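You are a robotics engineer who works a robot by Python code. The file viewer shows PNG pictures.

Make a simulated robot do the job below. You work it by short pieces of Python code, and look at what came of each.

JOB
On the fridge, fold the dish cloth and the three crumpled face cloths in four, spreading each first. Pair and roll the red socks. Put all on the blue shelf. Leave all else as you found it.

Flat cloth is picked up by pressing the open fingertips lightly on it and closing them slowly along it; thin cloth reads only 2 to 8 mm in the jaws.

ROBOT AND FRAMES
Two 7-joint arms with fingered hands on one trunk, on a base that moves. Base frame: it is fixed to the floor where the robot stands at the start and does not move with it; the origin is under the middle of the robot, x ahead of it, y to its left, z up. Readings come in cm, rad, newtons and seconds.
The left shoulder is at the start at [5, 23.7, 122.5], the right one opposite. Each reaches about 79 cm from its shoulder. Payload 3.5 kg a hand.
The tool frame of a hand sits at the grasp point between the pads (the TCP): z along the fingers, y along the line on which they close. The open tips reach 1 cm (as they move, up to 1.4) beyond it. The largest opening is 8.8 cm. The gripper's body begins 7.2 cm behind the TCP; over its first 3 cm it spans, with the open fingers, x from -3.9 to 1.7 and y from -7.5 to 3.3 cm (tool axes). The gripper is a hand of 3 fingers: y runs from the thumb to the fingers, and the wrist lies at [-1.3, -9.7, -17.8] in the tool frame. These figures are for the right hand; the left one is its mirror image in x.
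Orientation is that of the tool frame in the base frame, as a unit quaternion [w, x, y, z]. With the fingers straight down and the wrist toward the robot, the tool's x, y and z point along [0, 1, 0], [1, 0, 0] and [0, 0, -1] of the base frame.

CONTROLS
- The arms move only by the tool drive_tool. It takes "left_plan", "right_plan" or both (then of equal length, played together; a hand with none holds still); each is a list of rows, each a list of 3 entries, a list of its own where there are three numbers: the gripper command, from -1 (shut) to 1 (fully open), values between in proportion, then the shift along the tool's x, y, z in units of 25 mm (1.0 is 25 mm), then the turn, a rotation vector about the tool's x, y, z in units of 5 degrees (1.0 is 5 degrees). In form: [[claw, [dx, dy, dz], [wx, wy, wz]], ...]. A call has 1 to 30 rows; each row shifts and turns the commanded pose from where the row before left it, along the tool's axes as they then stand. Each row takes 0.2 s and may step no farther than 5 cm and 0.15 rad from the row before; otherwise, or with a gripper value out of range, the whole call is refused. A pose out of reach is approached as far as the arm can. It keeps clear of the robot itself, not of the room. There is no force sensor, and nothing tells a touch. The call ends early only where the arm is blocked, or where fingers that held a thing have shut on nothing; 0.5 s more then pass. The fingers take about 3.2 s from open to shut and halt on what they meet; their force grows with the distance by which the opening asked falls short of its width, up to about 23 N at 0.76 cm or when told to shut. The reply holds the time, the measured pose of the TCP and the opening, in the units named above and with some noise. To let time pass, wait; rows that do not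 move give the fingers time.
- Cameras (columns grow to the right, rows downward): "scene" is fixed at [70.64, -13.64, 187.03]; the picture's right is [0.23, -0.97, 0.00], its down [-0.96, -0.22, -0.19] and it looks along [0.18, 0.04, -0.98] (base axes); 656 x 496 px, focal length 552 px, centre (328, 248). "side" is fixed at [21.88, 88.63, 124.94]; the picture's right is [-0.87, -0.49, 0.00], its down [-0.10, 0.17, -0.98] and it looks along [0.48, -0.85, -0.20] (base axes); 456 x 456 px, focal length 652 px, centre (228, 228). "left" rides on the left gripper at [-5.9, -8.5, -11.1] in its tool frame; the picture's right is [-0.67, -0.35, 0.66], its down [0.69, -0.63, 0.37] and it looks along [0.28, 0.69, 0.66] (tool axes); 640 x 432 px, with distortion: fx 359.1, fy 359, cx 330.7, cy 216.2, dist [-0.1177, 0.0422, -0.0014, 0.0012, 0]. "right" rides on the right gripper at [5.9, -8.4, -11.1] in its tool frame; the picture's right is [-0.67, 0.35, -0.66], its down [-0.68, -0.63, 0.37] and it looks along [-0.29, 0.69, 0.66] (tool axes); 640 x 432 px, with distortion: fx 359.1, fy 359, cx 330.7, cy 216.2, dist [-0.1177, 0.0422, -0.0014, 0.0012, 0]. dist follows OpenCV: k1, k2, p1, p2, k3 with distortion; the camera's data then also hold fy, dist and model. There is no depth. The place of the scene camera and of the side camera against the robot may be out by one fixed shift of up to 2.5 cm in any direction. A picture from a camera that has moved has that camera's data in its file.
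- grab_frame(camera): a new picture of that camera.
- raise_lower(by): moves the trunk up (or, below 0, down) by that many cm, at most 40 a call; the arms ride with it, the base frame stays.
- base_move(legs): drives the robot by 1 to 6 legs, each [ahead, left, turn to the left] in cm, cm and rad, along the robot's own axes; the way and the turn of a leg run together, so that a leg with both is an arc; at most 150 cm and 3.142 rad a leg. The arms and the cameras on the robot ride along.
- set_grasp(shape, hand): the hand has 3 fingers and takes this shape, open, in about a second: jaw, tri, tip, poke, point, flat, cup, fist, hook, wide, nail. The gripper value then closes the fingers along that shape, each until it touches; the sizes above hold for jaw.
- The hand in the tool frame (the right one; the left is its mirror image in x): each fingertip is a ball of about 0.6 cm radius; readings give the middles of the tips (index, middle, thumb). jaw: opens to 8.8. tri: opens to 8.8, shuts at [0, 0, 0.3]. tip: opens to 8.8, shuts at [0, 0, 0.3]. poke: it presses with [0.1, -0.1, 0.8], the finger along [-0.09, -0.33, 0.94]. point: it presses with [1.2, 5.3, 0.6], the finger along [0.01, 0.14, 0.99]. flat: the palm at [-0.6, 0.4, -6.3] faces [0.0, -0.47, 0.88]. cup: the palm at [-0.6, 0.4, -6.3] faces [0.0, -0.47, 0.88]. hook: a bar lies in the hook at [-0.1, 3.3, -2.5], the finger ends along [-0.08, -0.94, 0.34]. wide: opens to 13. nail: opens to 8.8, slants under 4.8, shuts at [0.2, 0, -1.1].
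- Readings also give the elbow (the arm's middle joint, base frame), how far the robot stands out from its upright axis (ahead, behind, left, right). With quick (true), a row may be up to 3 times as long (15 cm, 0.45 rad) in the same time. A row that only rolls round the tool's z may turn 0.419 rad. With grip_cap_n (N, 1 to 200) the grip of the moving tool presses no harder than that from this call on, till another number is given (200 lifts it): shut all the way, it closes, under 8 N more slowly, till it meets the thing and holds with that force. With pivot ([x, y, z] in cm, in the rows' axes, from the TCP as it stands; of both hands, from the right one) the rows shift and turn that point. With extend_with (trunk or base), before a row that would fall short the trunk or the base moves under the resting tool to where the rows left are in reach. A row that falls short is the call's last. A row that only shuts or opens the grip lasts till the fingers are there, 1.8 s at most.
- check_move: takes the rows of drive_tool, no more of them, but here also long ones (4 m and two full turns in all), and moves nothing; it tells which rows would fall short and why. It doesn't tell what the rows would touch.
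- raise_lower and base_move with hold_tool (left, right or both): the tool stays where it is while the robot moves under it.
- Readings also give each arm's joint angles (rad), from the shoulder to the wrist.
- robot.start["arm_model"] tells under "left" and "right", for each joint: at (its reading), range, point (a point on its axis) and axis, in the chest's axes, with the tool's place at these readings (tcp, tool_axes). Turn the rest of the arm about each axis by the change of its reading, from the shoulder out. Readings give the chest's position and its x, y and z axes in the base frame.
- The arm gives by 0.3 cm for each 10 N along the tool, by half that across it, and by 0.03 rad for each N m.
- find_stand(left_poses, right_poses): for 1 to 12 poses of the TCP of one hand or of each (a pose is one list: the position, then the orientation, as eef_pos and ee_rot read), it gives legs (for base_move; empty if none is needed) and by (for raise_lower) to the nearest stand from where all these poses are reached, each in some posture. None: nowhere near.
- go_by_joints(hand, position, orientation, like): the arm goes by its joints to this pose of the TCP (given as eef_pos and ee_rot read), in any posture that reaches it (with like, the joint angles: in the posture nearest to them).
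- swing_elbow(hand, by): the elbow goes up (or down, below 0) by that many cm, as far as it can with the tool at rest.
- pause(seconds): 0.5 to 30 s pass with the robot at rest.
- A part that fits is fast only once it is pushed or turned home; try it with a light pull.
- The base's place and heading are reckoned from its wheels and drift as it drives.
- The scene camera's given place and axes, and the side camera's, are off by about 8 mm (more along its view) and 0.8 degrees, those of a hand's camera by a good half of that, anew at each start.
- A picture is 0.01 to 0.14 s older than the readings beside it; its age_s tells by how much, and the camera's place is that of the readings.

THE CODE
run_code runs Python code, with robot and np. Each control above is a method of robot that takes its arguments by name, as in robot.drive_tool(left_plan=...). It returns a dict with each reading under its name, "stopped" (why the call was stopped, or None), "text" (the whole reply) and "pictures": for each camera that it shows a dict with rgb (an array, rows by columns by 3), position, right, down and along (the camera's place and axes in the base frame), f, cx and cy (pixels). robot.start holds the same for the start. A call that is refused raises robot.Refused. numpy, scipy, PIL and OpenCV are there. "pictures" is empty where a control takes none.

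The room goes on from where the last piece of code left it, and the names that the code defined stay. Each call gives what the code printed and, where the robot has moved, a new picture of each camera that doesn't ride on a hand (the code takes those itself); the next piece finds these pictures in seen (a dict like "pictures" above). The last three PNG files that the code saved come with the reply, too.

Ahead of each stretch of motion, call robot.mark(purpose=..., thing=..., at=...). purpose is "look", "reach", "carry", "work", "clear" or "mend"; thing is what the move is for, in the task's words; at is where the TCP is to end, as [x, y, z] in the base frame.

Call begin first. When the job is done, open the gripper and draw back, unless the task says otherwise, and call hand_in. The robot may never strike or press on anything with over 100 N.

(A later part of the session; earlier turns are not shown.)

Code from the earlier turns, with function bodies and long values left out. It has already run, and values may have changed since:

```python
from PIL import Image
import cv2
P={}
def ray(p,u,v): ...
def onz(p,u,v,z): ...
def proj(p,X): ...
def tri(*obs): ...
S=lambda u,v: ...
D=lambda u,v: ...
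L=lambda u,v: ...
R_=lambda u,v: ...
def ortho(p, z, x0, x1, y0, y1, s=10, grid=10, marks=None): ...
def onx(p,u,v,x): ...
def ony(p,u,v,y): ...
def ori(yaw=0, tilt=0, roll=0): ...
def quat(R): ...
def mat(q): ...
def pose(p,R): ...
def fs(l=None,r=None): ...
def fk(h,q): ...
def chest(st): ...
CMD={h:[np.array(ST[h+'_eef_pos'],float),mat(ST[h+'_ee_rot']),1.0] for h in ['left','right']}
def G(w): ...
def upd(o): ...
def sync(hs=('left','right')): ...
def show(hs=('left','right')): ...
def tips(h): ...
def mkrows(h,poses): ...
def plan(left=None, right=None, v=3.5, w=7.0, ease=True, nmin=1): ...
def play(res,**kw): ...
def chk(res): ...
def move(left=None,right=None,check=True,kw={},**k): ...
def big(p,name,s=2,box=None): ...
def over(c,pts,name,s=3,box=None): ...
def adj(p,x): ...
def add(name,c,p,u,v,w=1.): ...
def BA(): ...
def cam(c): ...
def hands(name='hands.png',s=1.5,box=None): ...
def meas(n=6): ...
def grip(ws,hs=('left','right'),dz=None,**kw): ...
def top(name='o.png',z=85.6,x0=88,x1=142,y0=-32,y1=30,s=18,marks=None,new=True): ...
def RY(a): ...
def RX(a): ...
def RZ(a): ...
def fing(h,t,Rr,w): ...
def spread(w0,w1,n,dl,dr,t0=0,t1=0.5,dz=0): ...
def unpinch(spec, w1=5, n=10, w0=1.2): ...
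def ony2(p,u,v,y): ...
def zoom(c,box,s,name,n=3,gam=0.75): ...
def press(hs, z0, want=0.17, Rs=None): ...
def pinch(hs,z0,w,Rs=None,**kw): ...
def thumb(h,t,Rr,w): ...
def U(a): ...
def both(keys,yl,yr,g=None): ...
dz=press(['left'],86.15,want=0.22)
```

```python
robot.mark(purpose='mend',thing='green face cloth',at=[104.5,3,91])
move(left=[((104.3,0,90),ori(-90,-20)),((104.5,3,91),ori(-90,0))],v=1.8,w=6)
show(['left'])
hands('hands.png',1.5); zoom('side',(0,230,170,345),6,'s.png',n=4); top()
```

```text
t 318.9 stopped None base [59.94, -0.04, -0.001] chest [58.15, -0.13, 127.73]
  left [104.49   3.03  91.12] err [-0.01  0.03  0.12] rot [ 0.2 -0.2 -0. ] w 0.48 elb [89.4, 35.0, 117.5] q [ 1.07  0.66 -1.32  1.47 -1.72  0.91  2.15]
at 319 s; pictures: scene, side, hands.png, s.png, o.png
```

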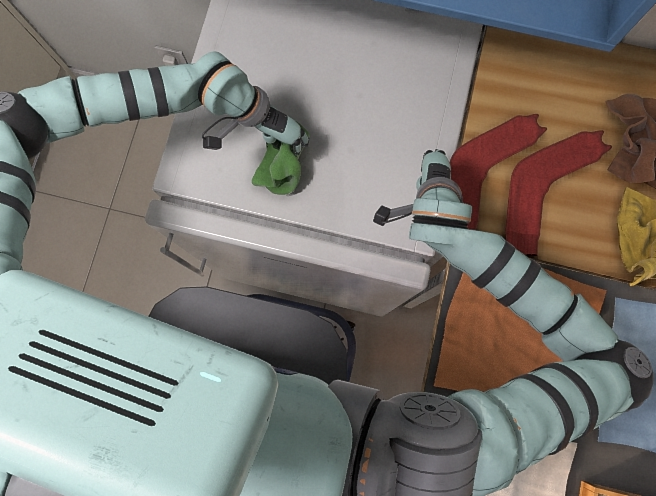

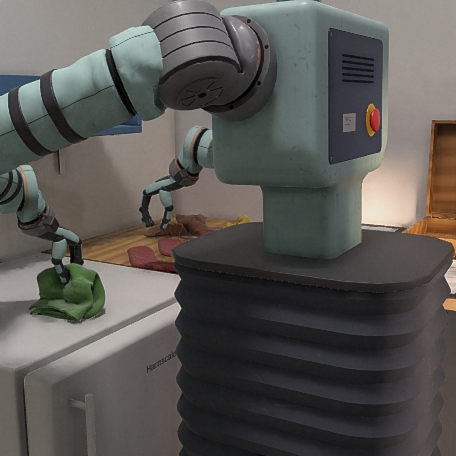

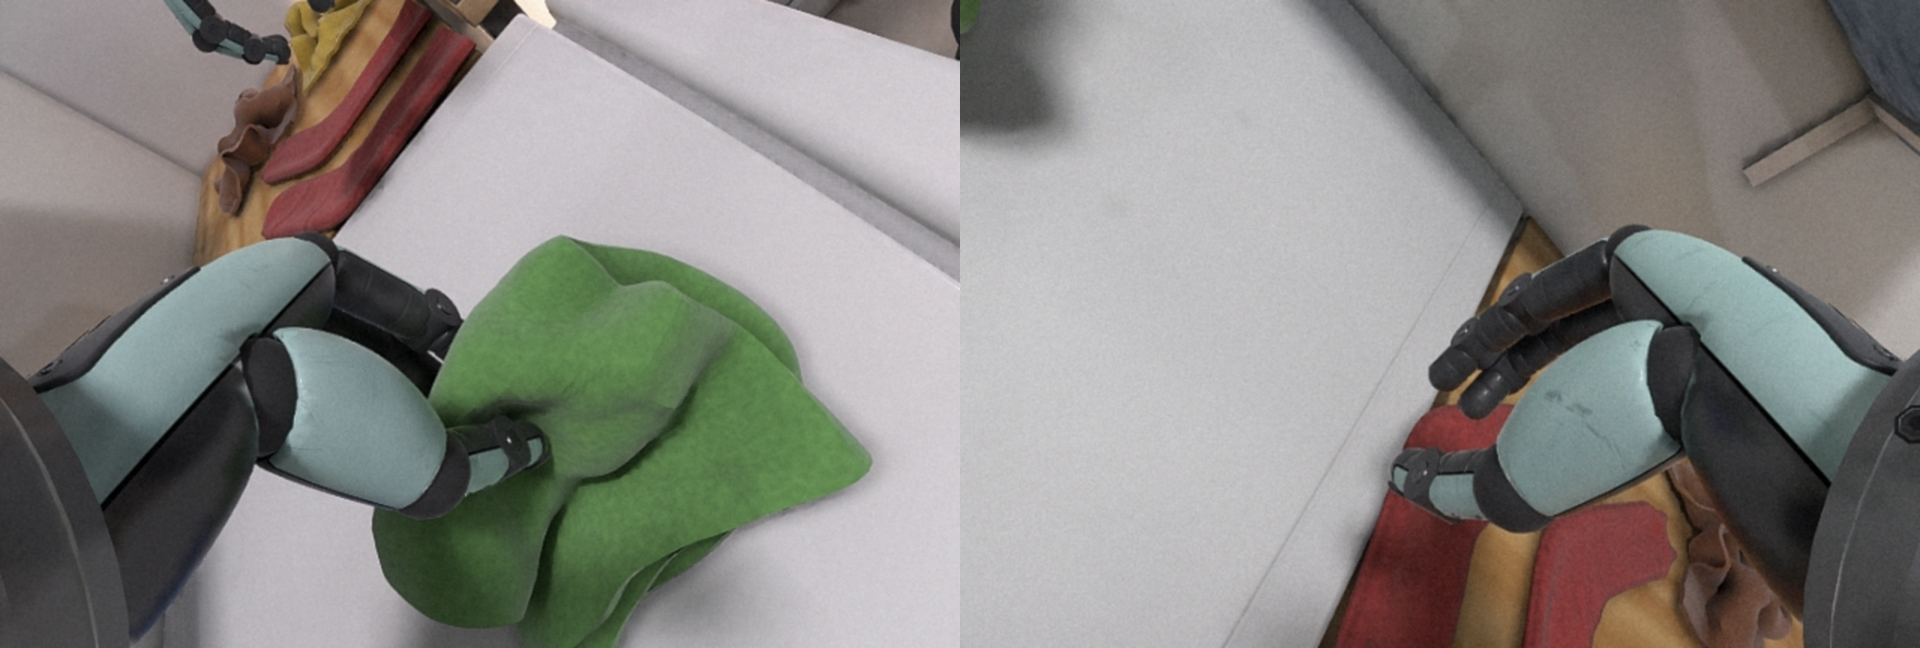

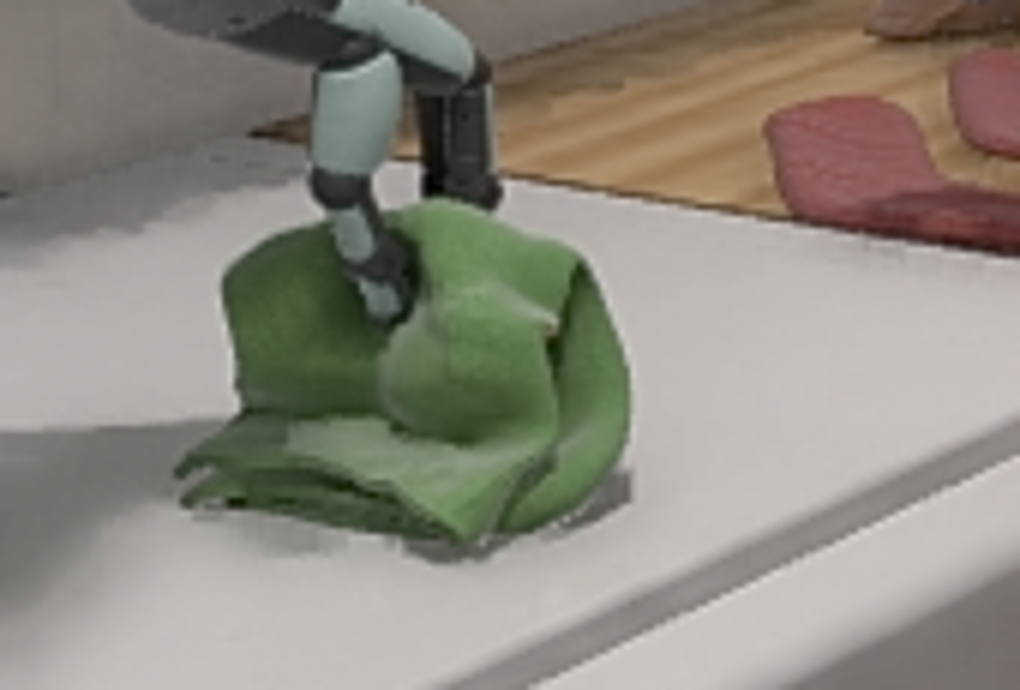

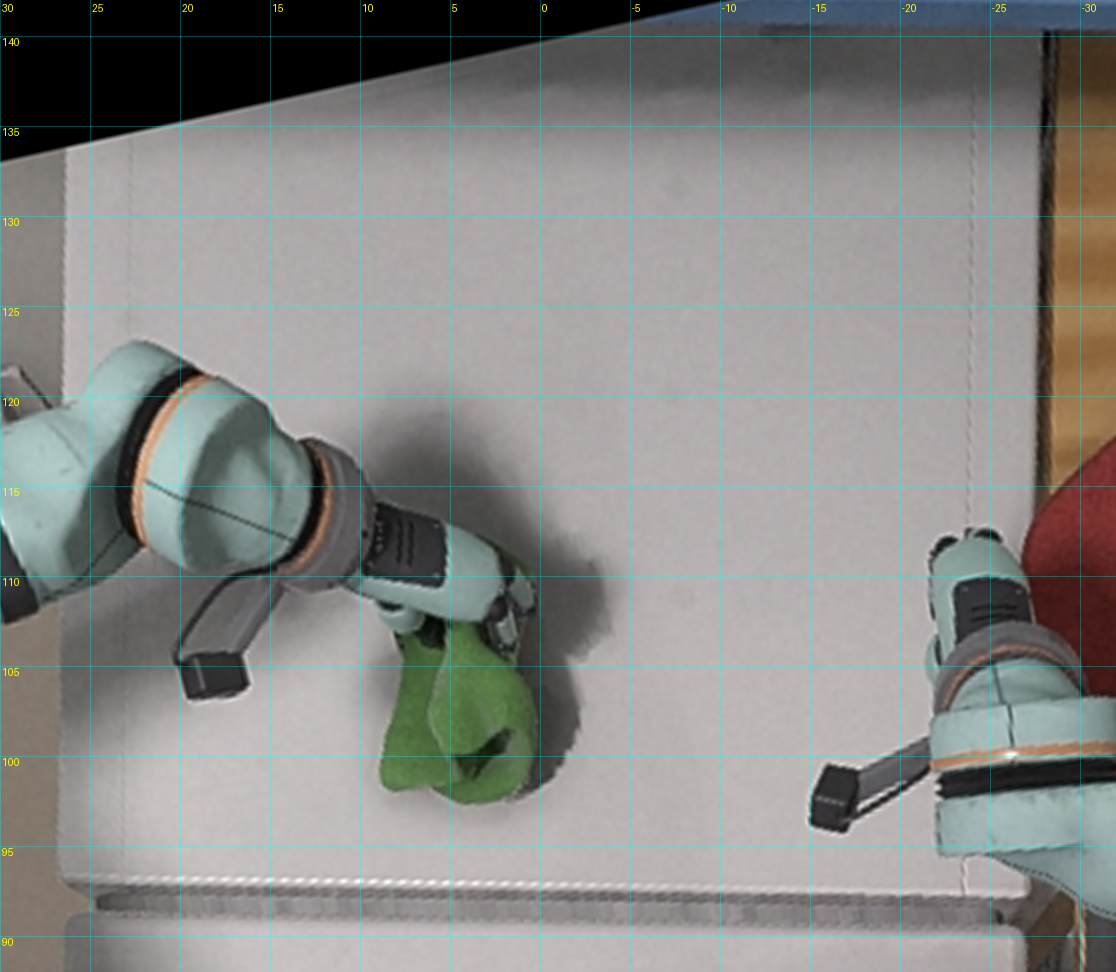

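```python
robot.mark(purpose='work',thing='green face cloth',at=[104,-2.5,87])
move(left=[((104.2,-0.5,88.8),ori(-90,-26)),((104,-2.8,87.0),ori(-90,-42))],v=1.8,w=6)
robot.mark(purpose='clear',thing='green face cloth',at=[104,-8,93])
p,Rr,g=CMD['left']
res={'left':[(p+np.array([0,-0.1,0.2]),Rr,G(1.6)),(p+np.array([0,-0.3,0.5]),Rr,G(2.3)),(p+np.array([0,-0.6,0.8]),Rr,G(3)),(p+np.array([0,-1.5,0.85]),Rr,G(3)),(p+np.array([0,-3,0.9]),Rr,G(3)),(p+np.array([0,-4.3,1.3]),ori(-90,-38),G(3)),(p+np.array([0,-5,3]),ori(-90,-32),G(3)),(p+np.array([0,-5,5.5]),ori(-90,-25),G(3))]}
print(chk(res)); play(res)
show(['left'])
hands('hands.png',1.5); zoom('side',(0,230,170,345),6,'s.png',n=4); top()
```

```text
True
t 323.2 stopped None base [59.94, -0.04, -0.001] chest [58.14, -0.13, 127.77]
  left [104.05  -7.78  92.61] err [0.05 0.02 0.11] rot [-0.  -0.6 -0.1] w 3.04 elb [92.7, 18.11, 121.6] q [ 1.4   0.16 -1.5   1.08 -1.97  1.27  2.4 ]
at 323 s; pictures: scene, side, hands.png, s.png, o.png
```

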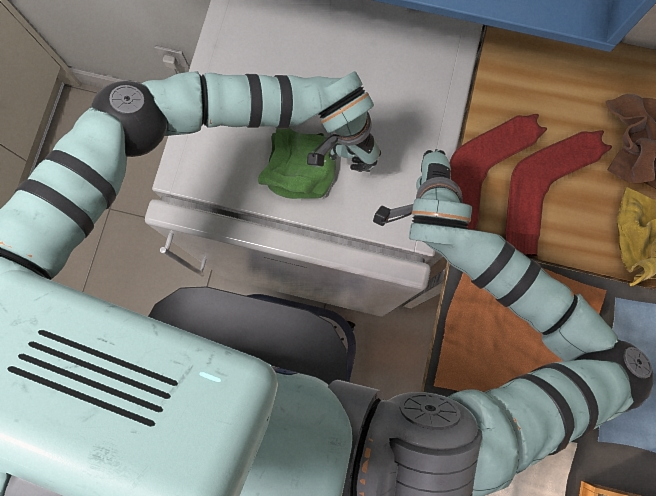

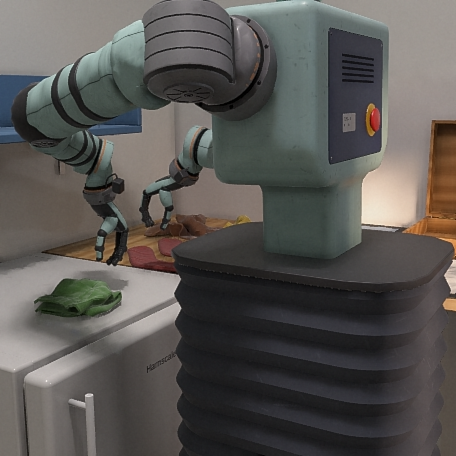

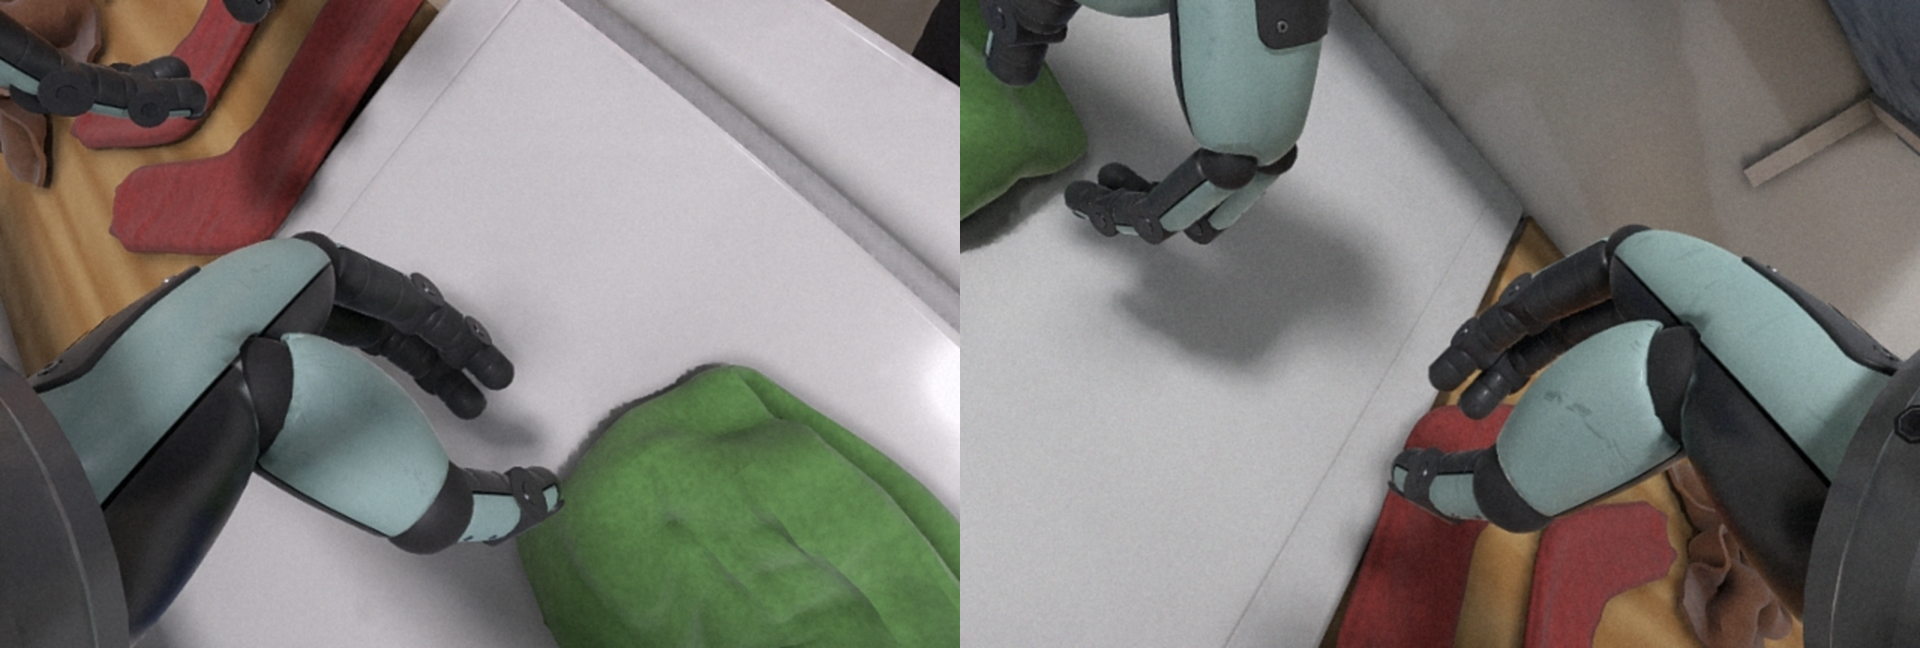

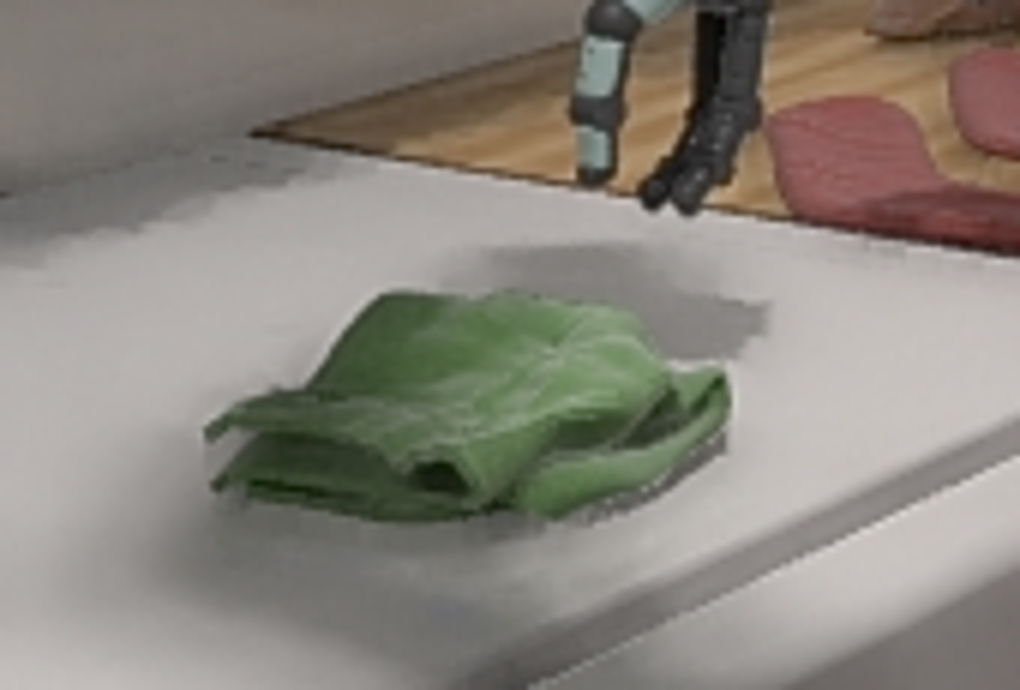

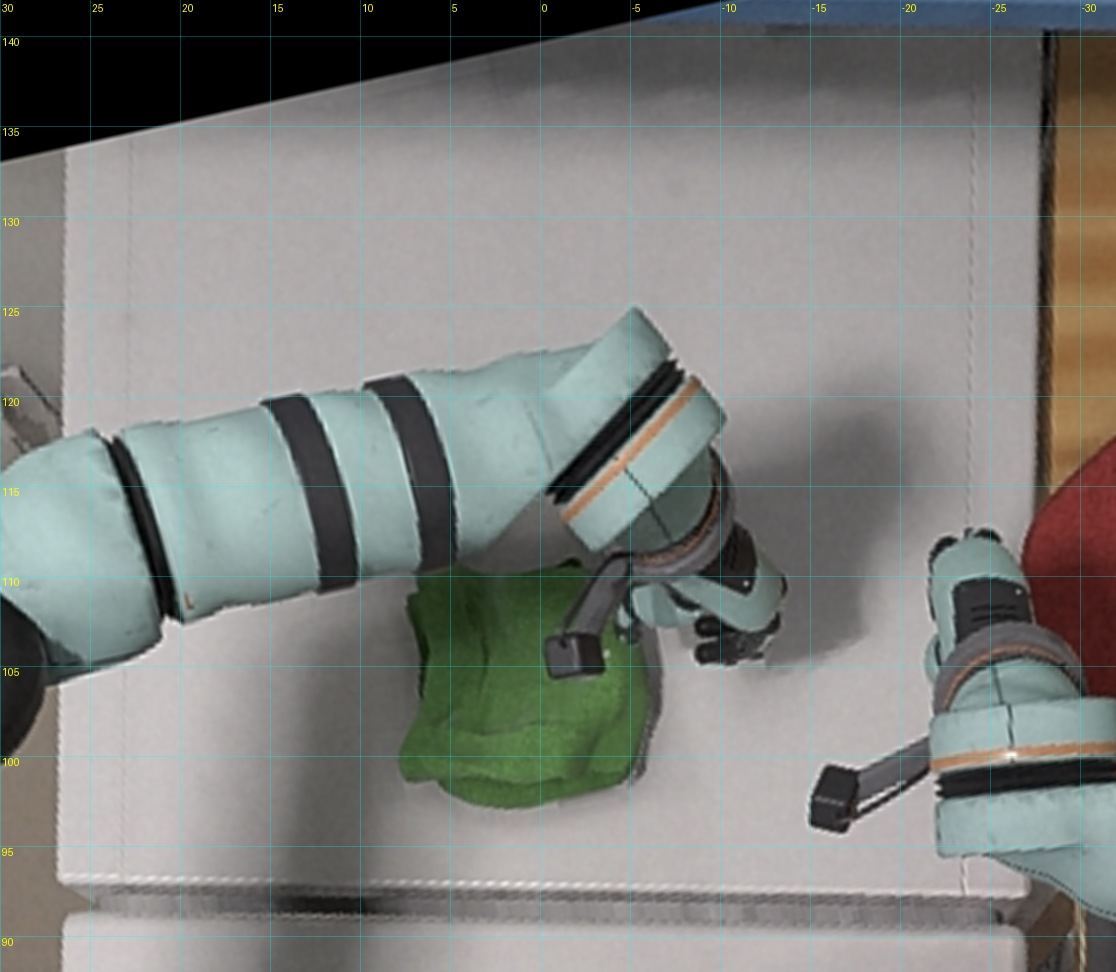

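```python
zoom('side',(28,268,132,325),12,'s.png',n=12,gam=0.55)
zoom('scene',(245,115,350,210),10,'z.png',n=8,gam=0.6)
zoom('left',(330,220,640,432),4,'l.png',n=3,gam=0.65)
```

```text
at 323 s; pictures: s.png, z.png, l.png
```

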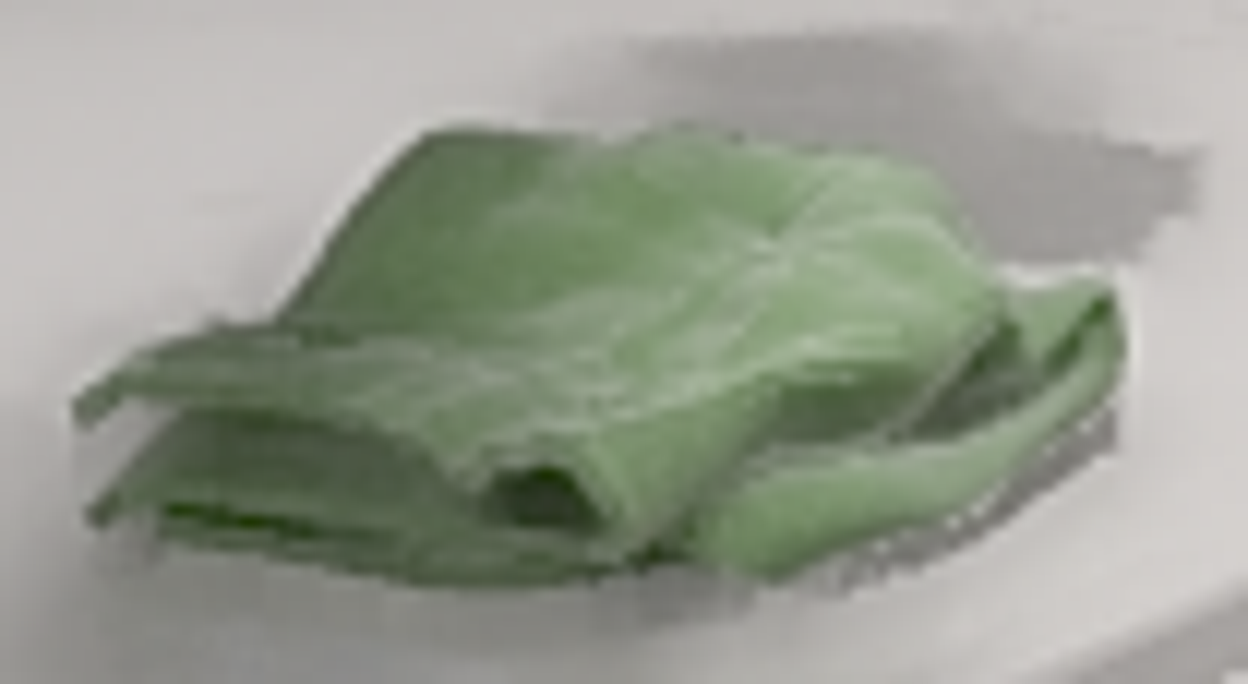

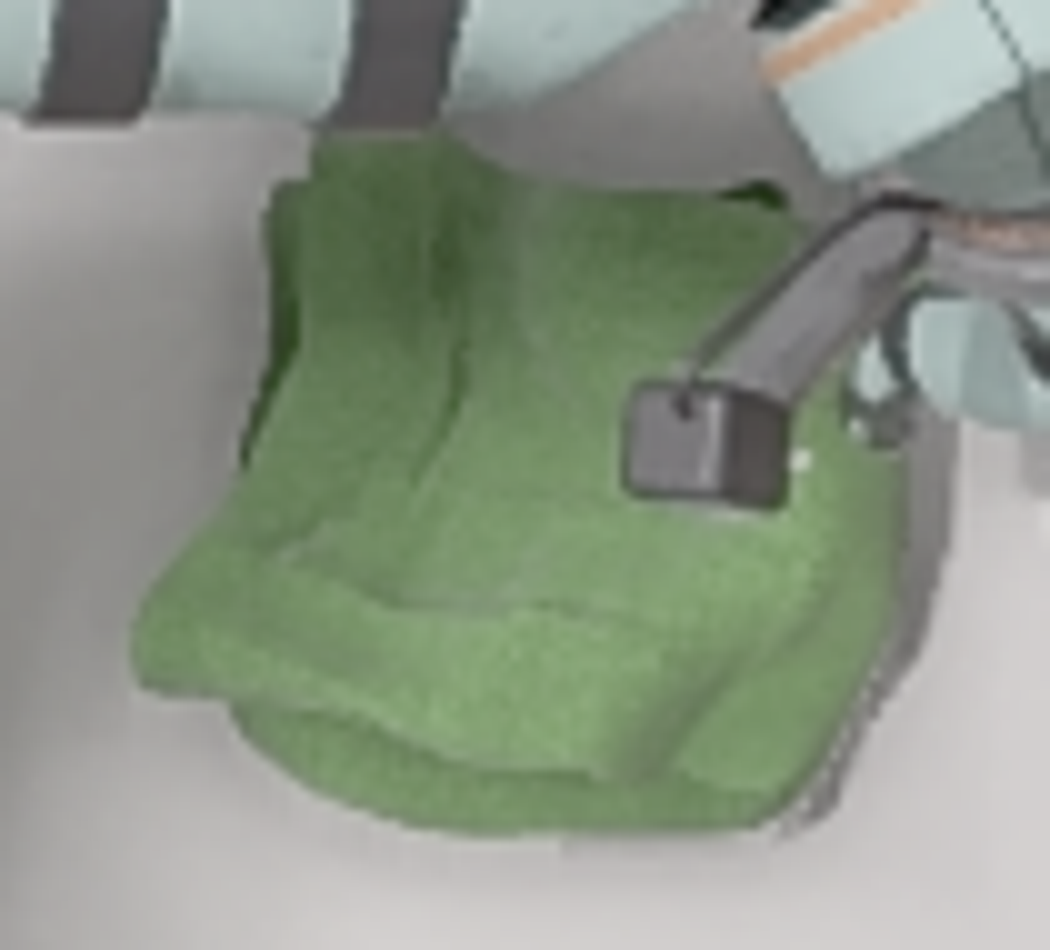

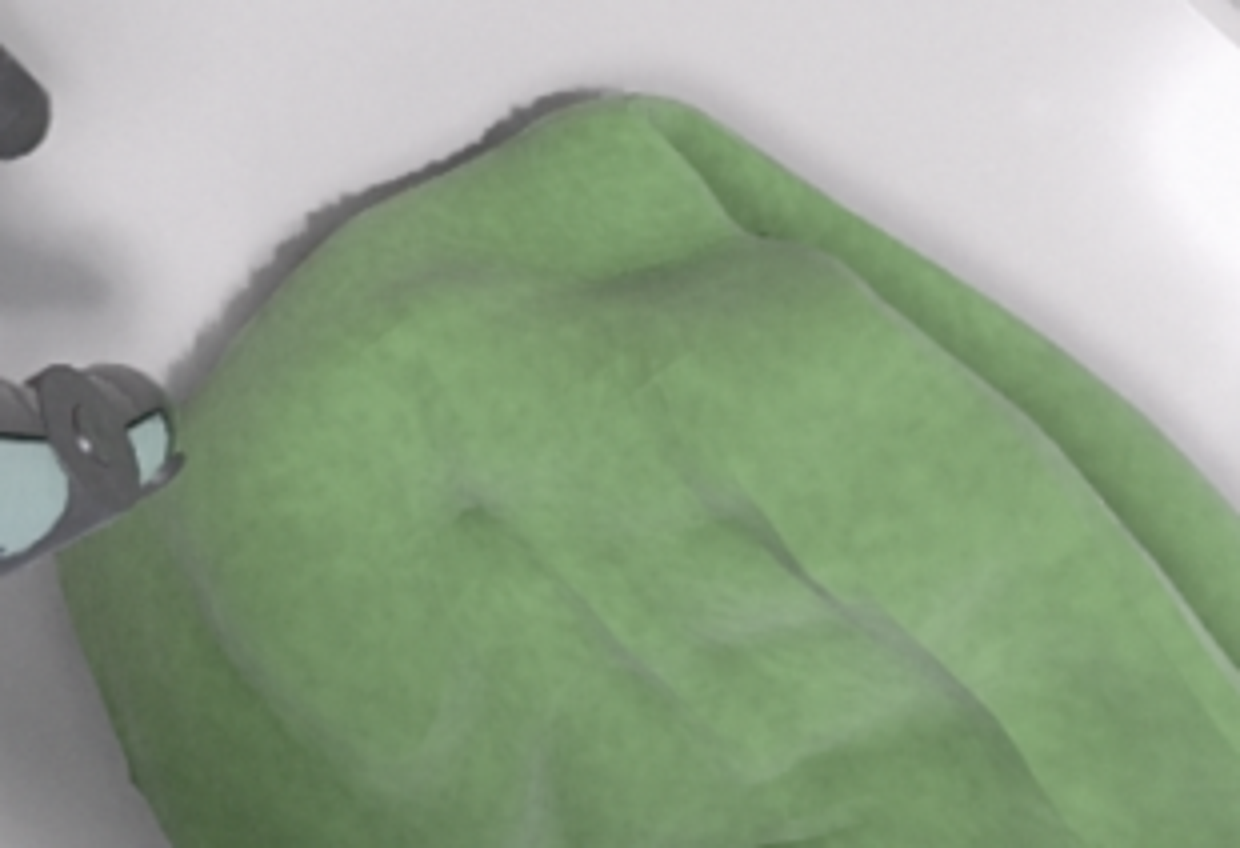

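```python
robot.mark(purpose='reach',thing='green face cloth',at=[103,13,88])
move(left=[((103.5,4,94),ori(-90,8)),((103,13,88.2),ori(-90,38))],v=3,w=7)
show(['left'])
zoom('left',(0,0,640,432),2.5,'l.png',n=3,gam=0.65); top()
```

```text
t 325.9 stopped None base [59.94, -0.04, -0.001] chest [58.1, -0.07, 127.77]
  left [102.97  13.08  88.33] err [-0.03  0.08  0.13] rot [-0.1 -0.1  0. ] w 3.1 elb [79.3, 40.2, 108.4] q [ 0.56  0.7  -0.83  1.16 -1.09  1.29  0.93]
at 326 s; pictures: scene, side, l.png, o.png
```

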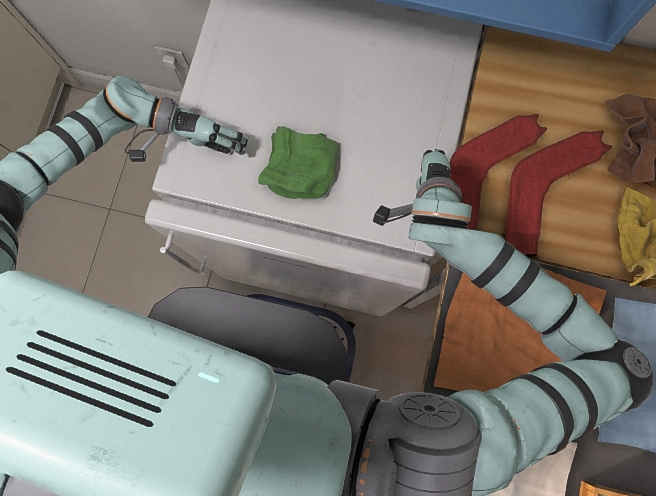

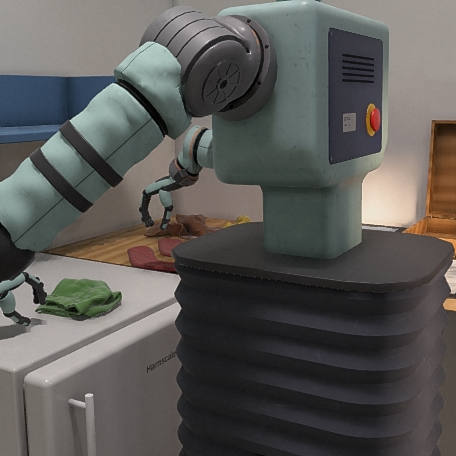

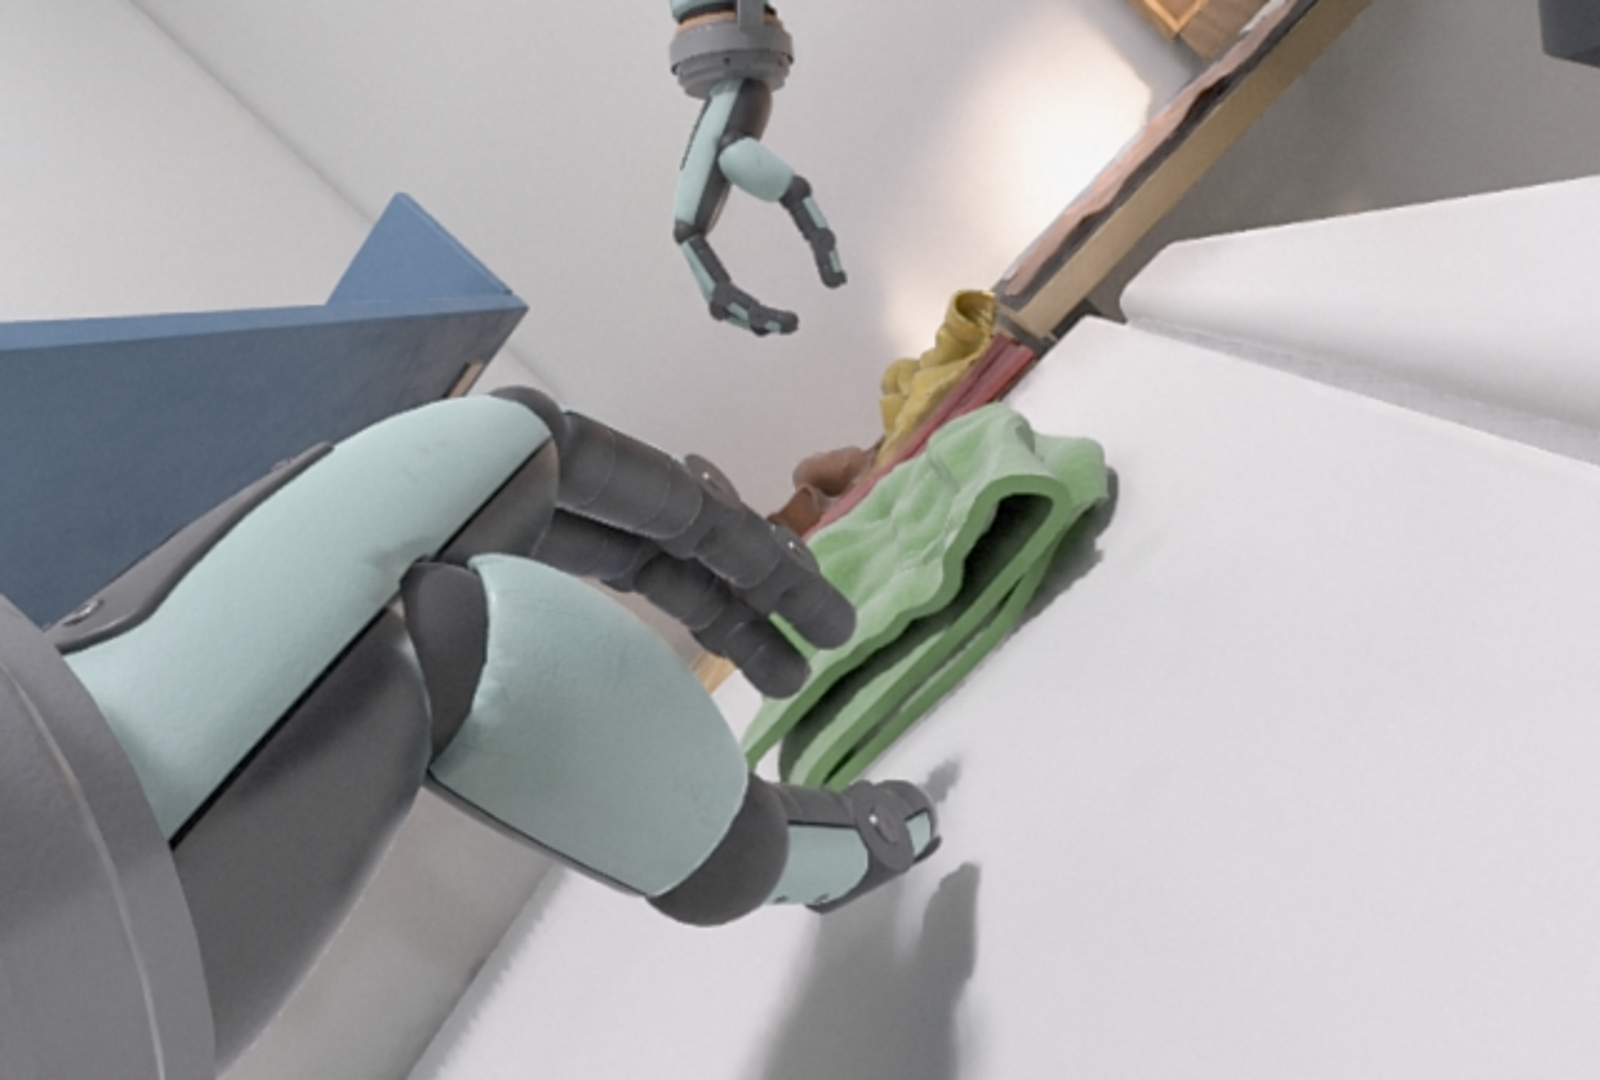

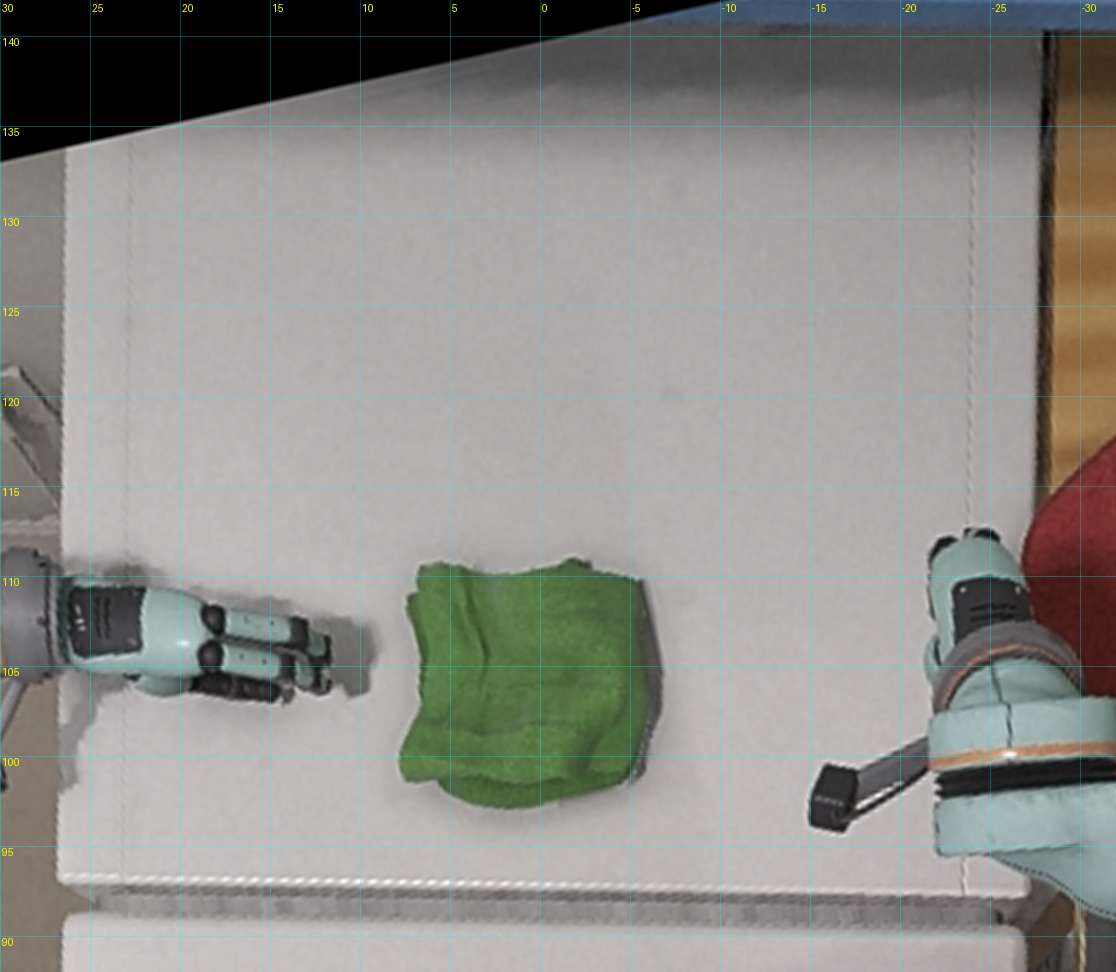

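```python
def level(c,target,name,fov=40,size=(1300,700),n=4,gam=0.65):
    # re-render a camera's picture upright, looking at target
    acc=np.mean([cam(c)['rgb'].astype(np.float32) for i in range(n)],0); p=P[c]
    a=np.array(target,float)-p['position']; a/=np.linalg.norm(a)
    r=np.cross(a,[0,0,1]); r/=np.linalg.norm(r); d=np.cross(a,r)
    f=size[0]/2/np.tan(np.radians(fov/2))
    u,v=np.meshgrid(np.arange(size[0])-size[0]/2,np.arange(size[1])-size[1]/2)
    W=p['position']+20*(a+u.reshape(-1,1)/f*r+v.reshape(-1,1)/f*d)
    uv=proj(p,W).reshape(size[1],size[0],2).astype(np.float32)
    im=cv2.remap(acc,uv[...,0],uv[...,1],cv2.INTER_CUBIC).clip(0,255)
    im=Image.fromarray((255*(im/255)**gam).astype(np.uint8))
    if name: im.save(name)
    return im
level('left',(104,6,86.3),'l.png',fov=48)
print(P['left']['position'])
zoom('side',(28,268,132,325),12,'s.png',n=12,gam=0.55)
```

```text
[96.82 26.71 91.99]
at 326 s; pictures: l.png, s.png
```

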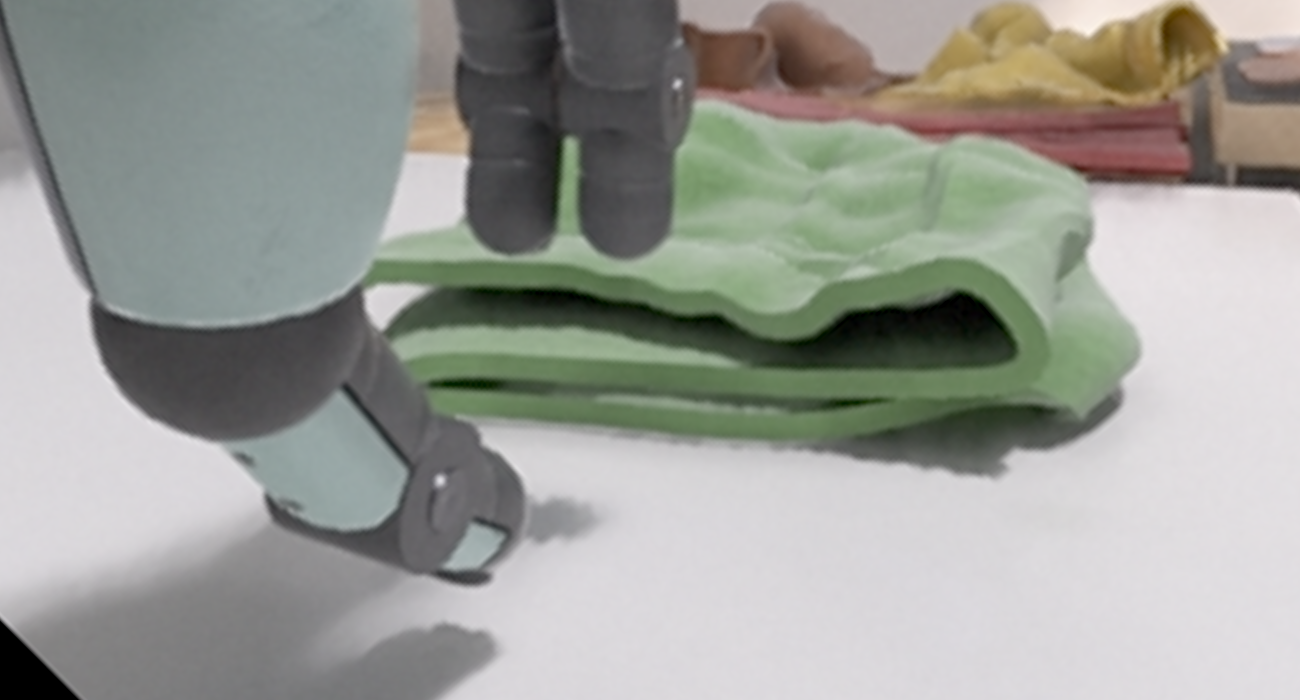

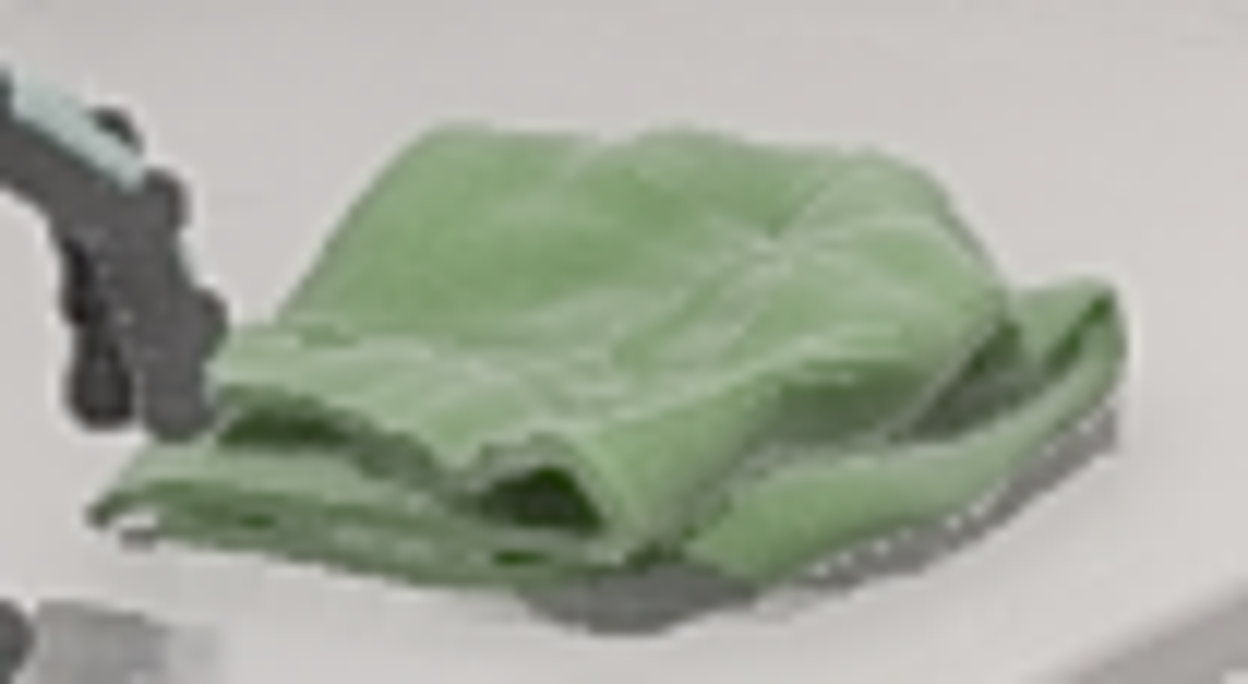

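```python
robot.mark(purpose='reach',thing='green face cloth',at=[104,-0.8,86.7])
move(left=[((103.3,8,91.5),ori(-90,24),G(3)),((104,0.5,91),ori(-90,3),G(3)),((104,-0.6,88.3),ori(-90,0.8),G(3))],v=3,w=7)
dz=press(['left'],86.75,want=0.14)
show(['left'])
zoom('side',(28,258,132,325),10,'s.png',n=6,gam=0.6)
```

```text
press {'left': (87.12, np.float64(0.37))}
  tips left [[103.52, -2.6, 86.77], [104.95, -2.67, 86.88], [104.05, 1.39, 86.79]]
t 329.2 stopped None base [59.94, -0.04, -0.001] chest [58.01, -0.14, 127.78]
  left [104.03  -0.63  87.12] err [ 0.03 -0.03  0.46] rot [-0.3 -0.3 -0.2] w 2.82 elb [89.3, 31.4, 114.7] q [ 1.03  0.51 -1.34  1.32 -1.72  0.84  2.12]
at 329 s; pictures: scene, side, s.png
```

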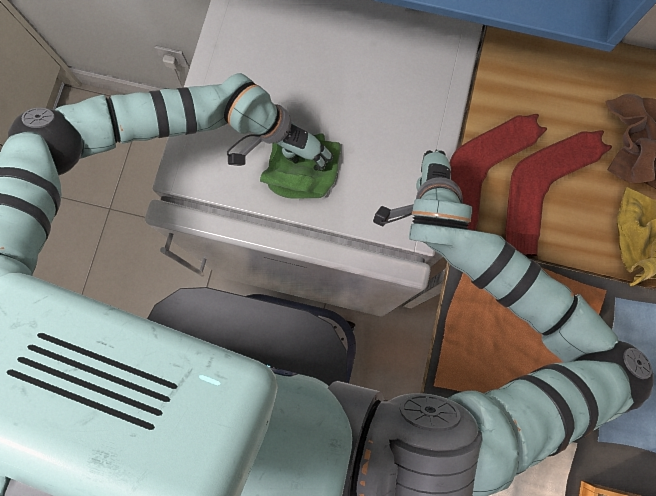

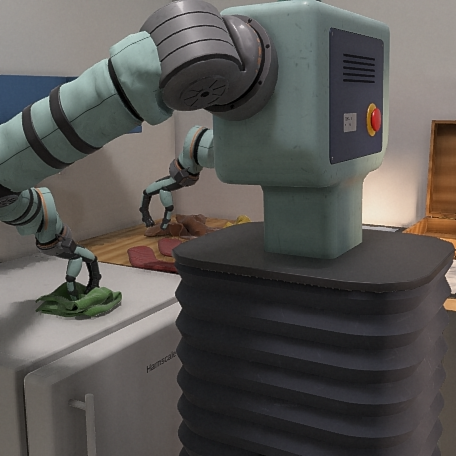

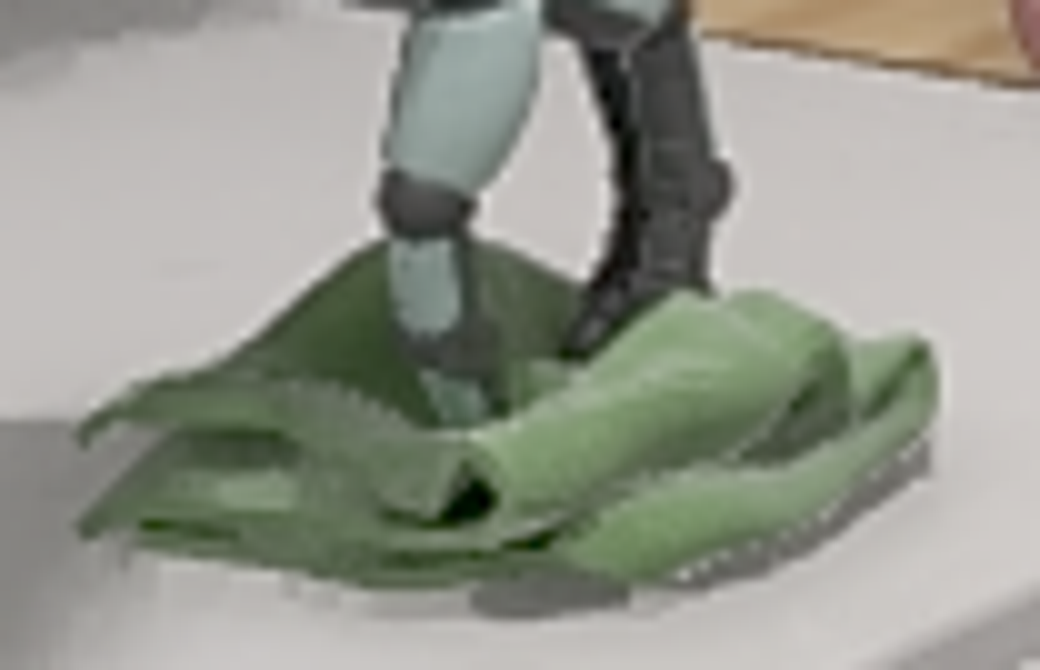

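```python
robot.mark(purpose='work',thing='green face cloth',at=[101.5,22.6,87])
move(left=[((104,-0.4,86.93),None),((101.5,22.6,86.93),None)],v=2.5)
show(['left'])
zoom('side',(0,258,132,365),8,'s.png',n=6,gam=0.6); top(); big(cam('left'),'l.png',2)
```

```text
t 332.1 stopped None base [59.94, -0.04, -0.001] chest [58.04, -0.1, 127.77]
  left [101.51  22.52  87.24] err [ 0.01 -0.08  0.31] rot [-0.3 -0.3 -0.2] w 3.08 elb [80.8, 46.2, 117.8] q [ 0.79  1.05 -1.2   1.52 -1.43  0.96  1.55]
at 332 s; pictures: scene, side, s.png, o.png, l.png
```

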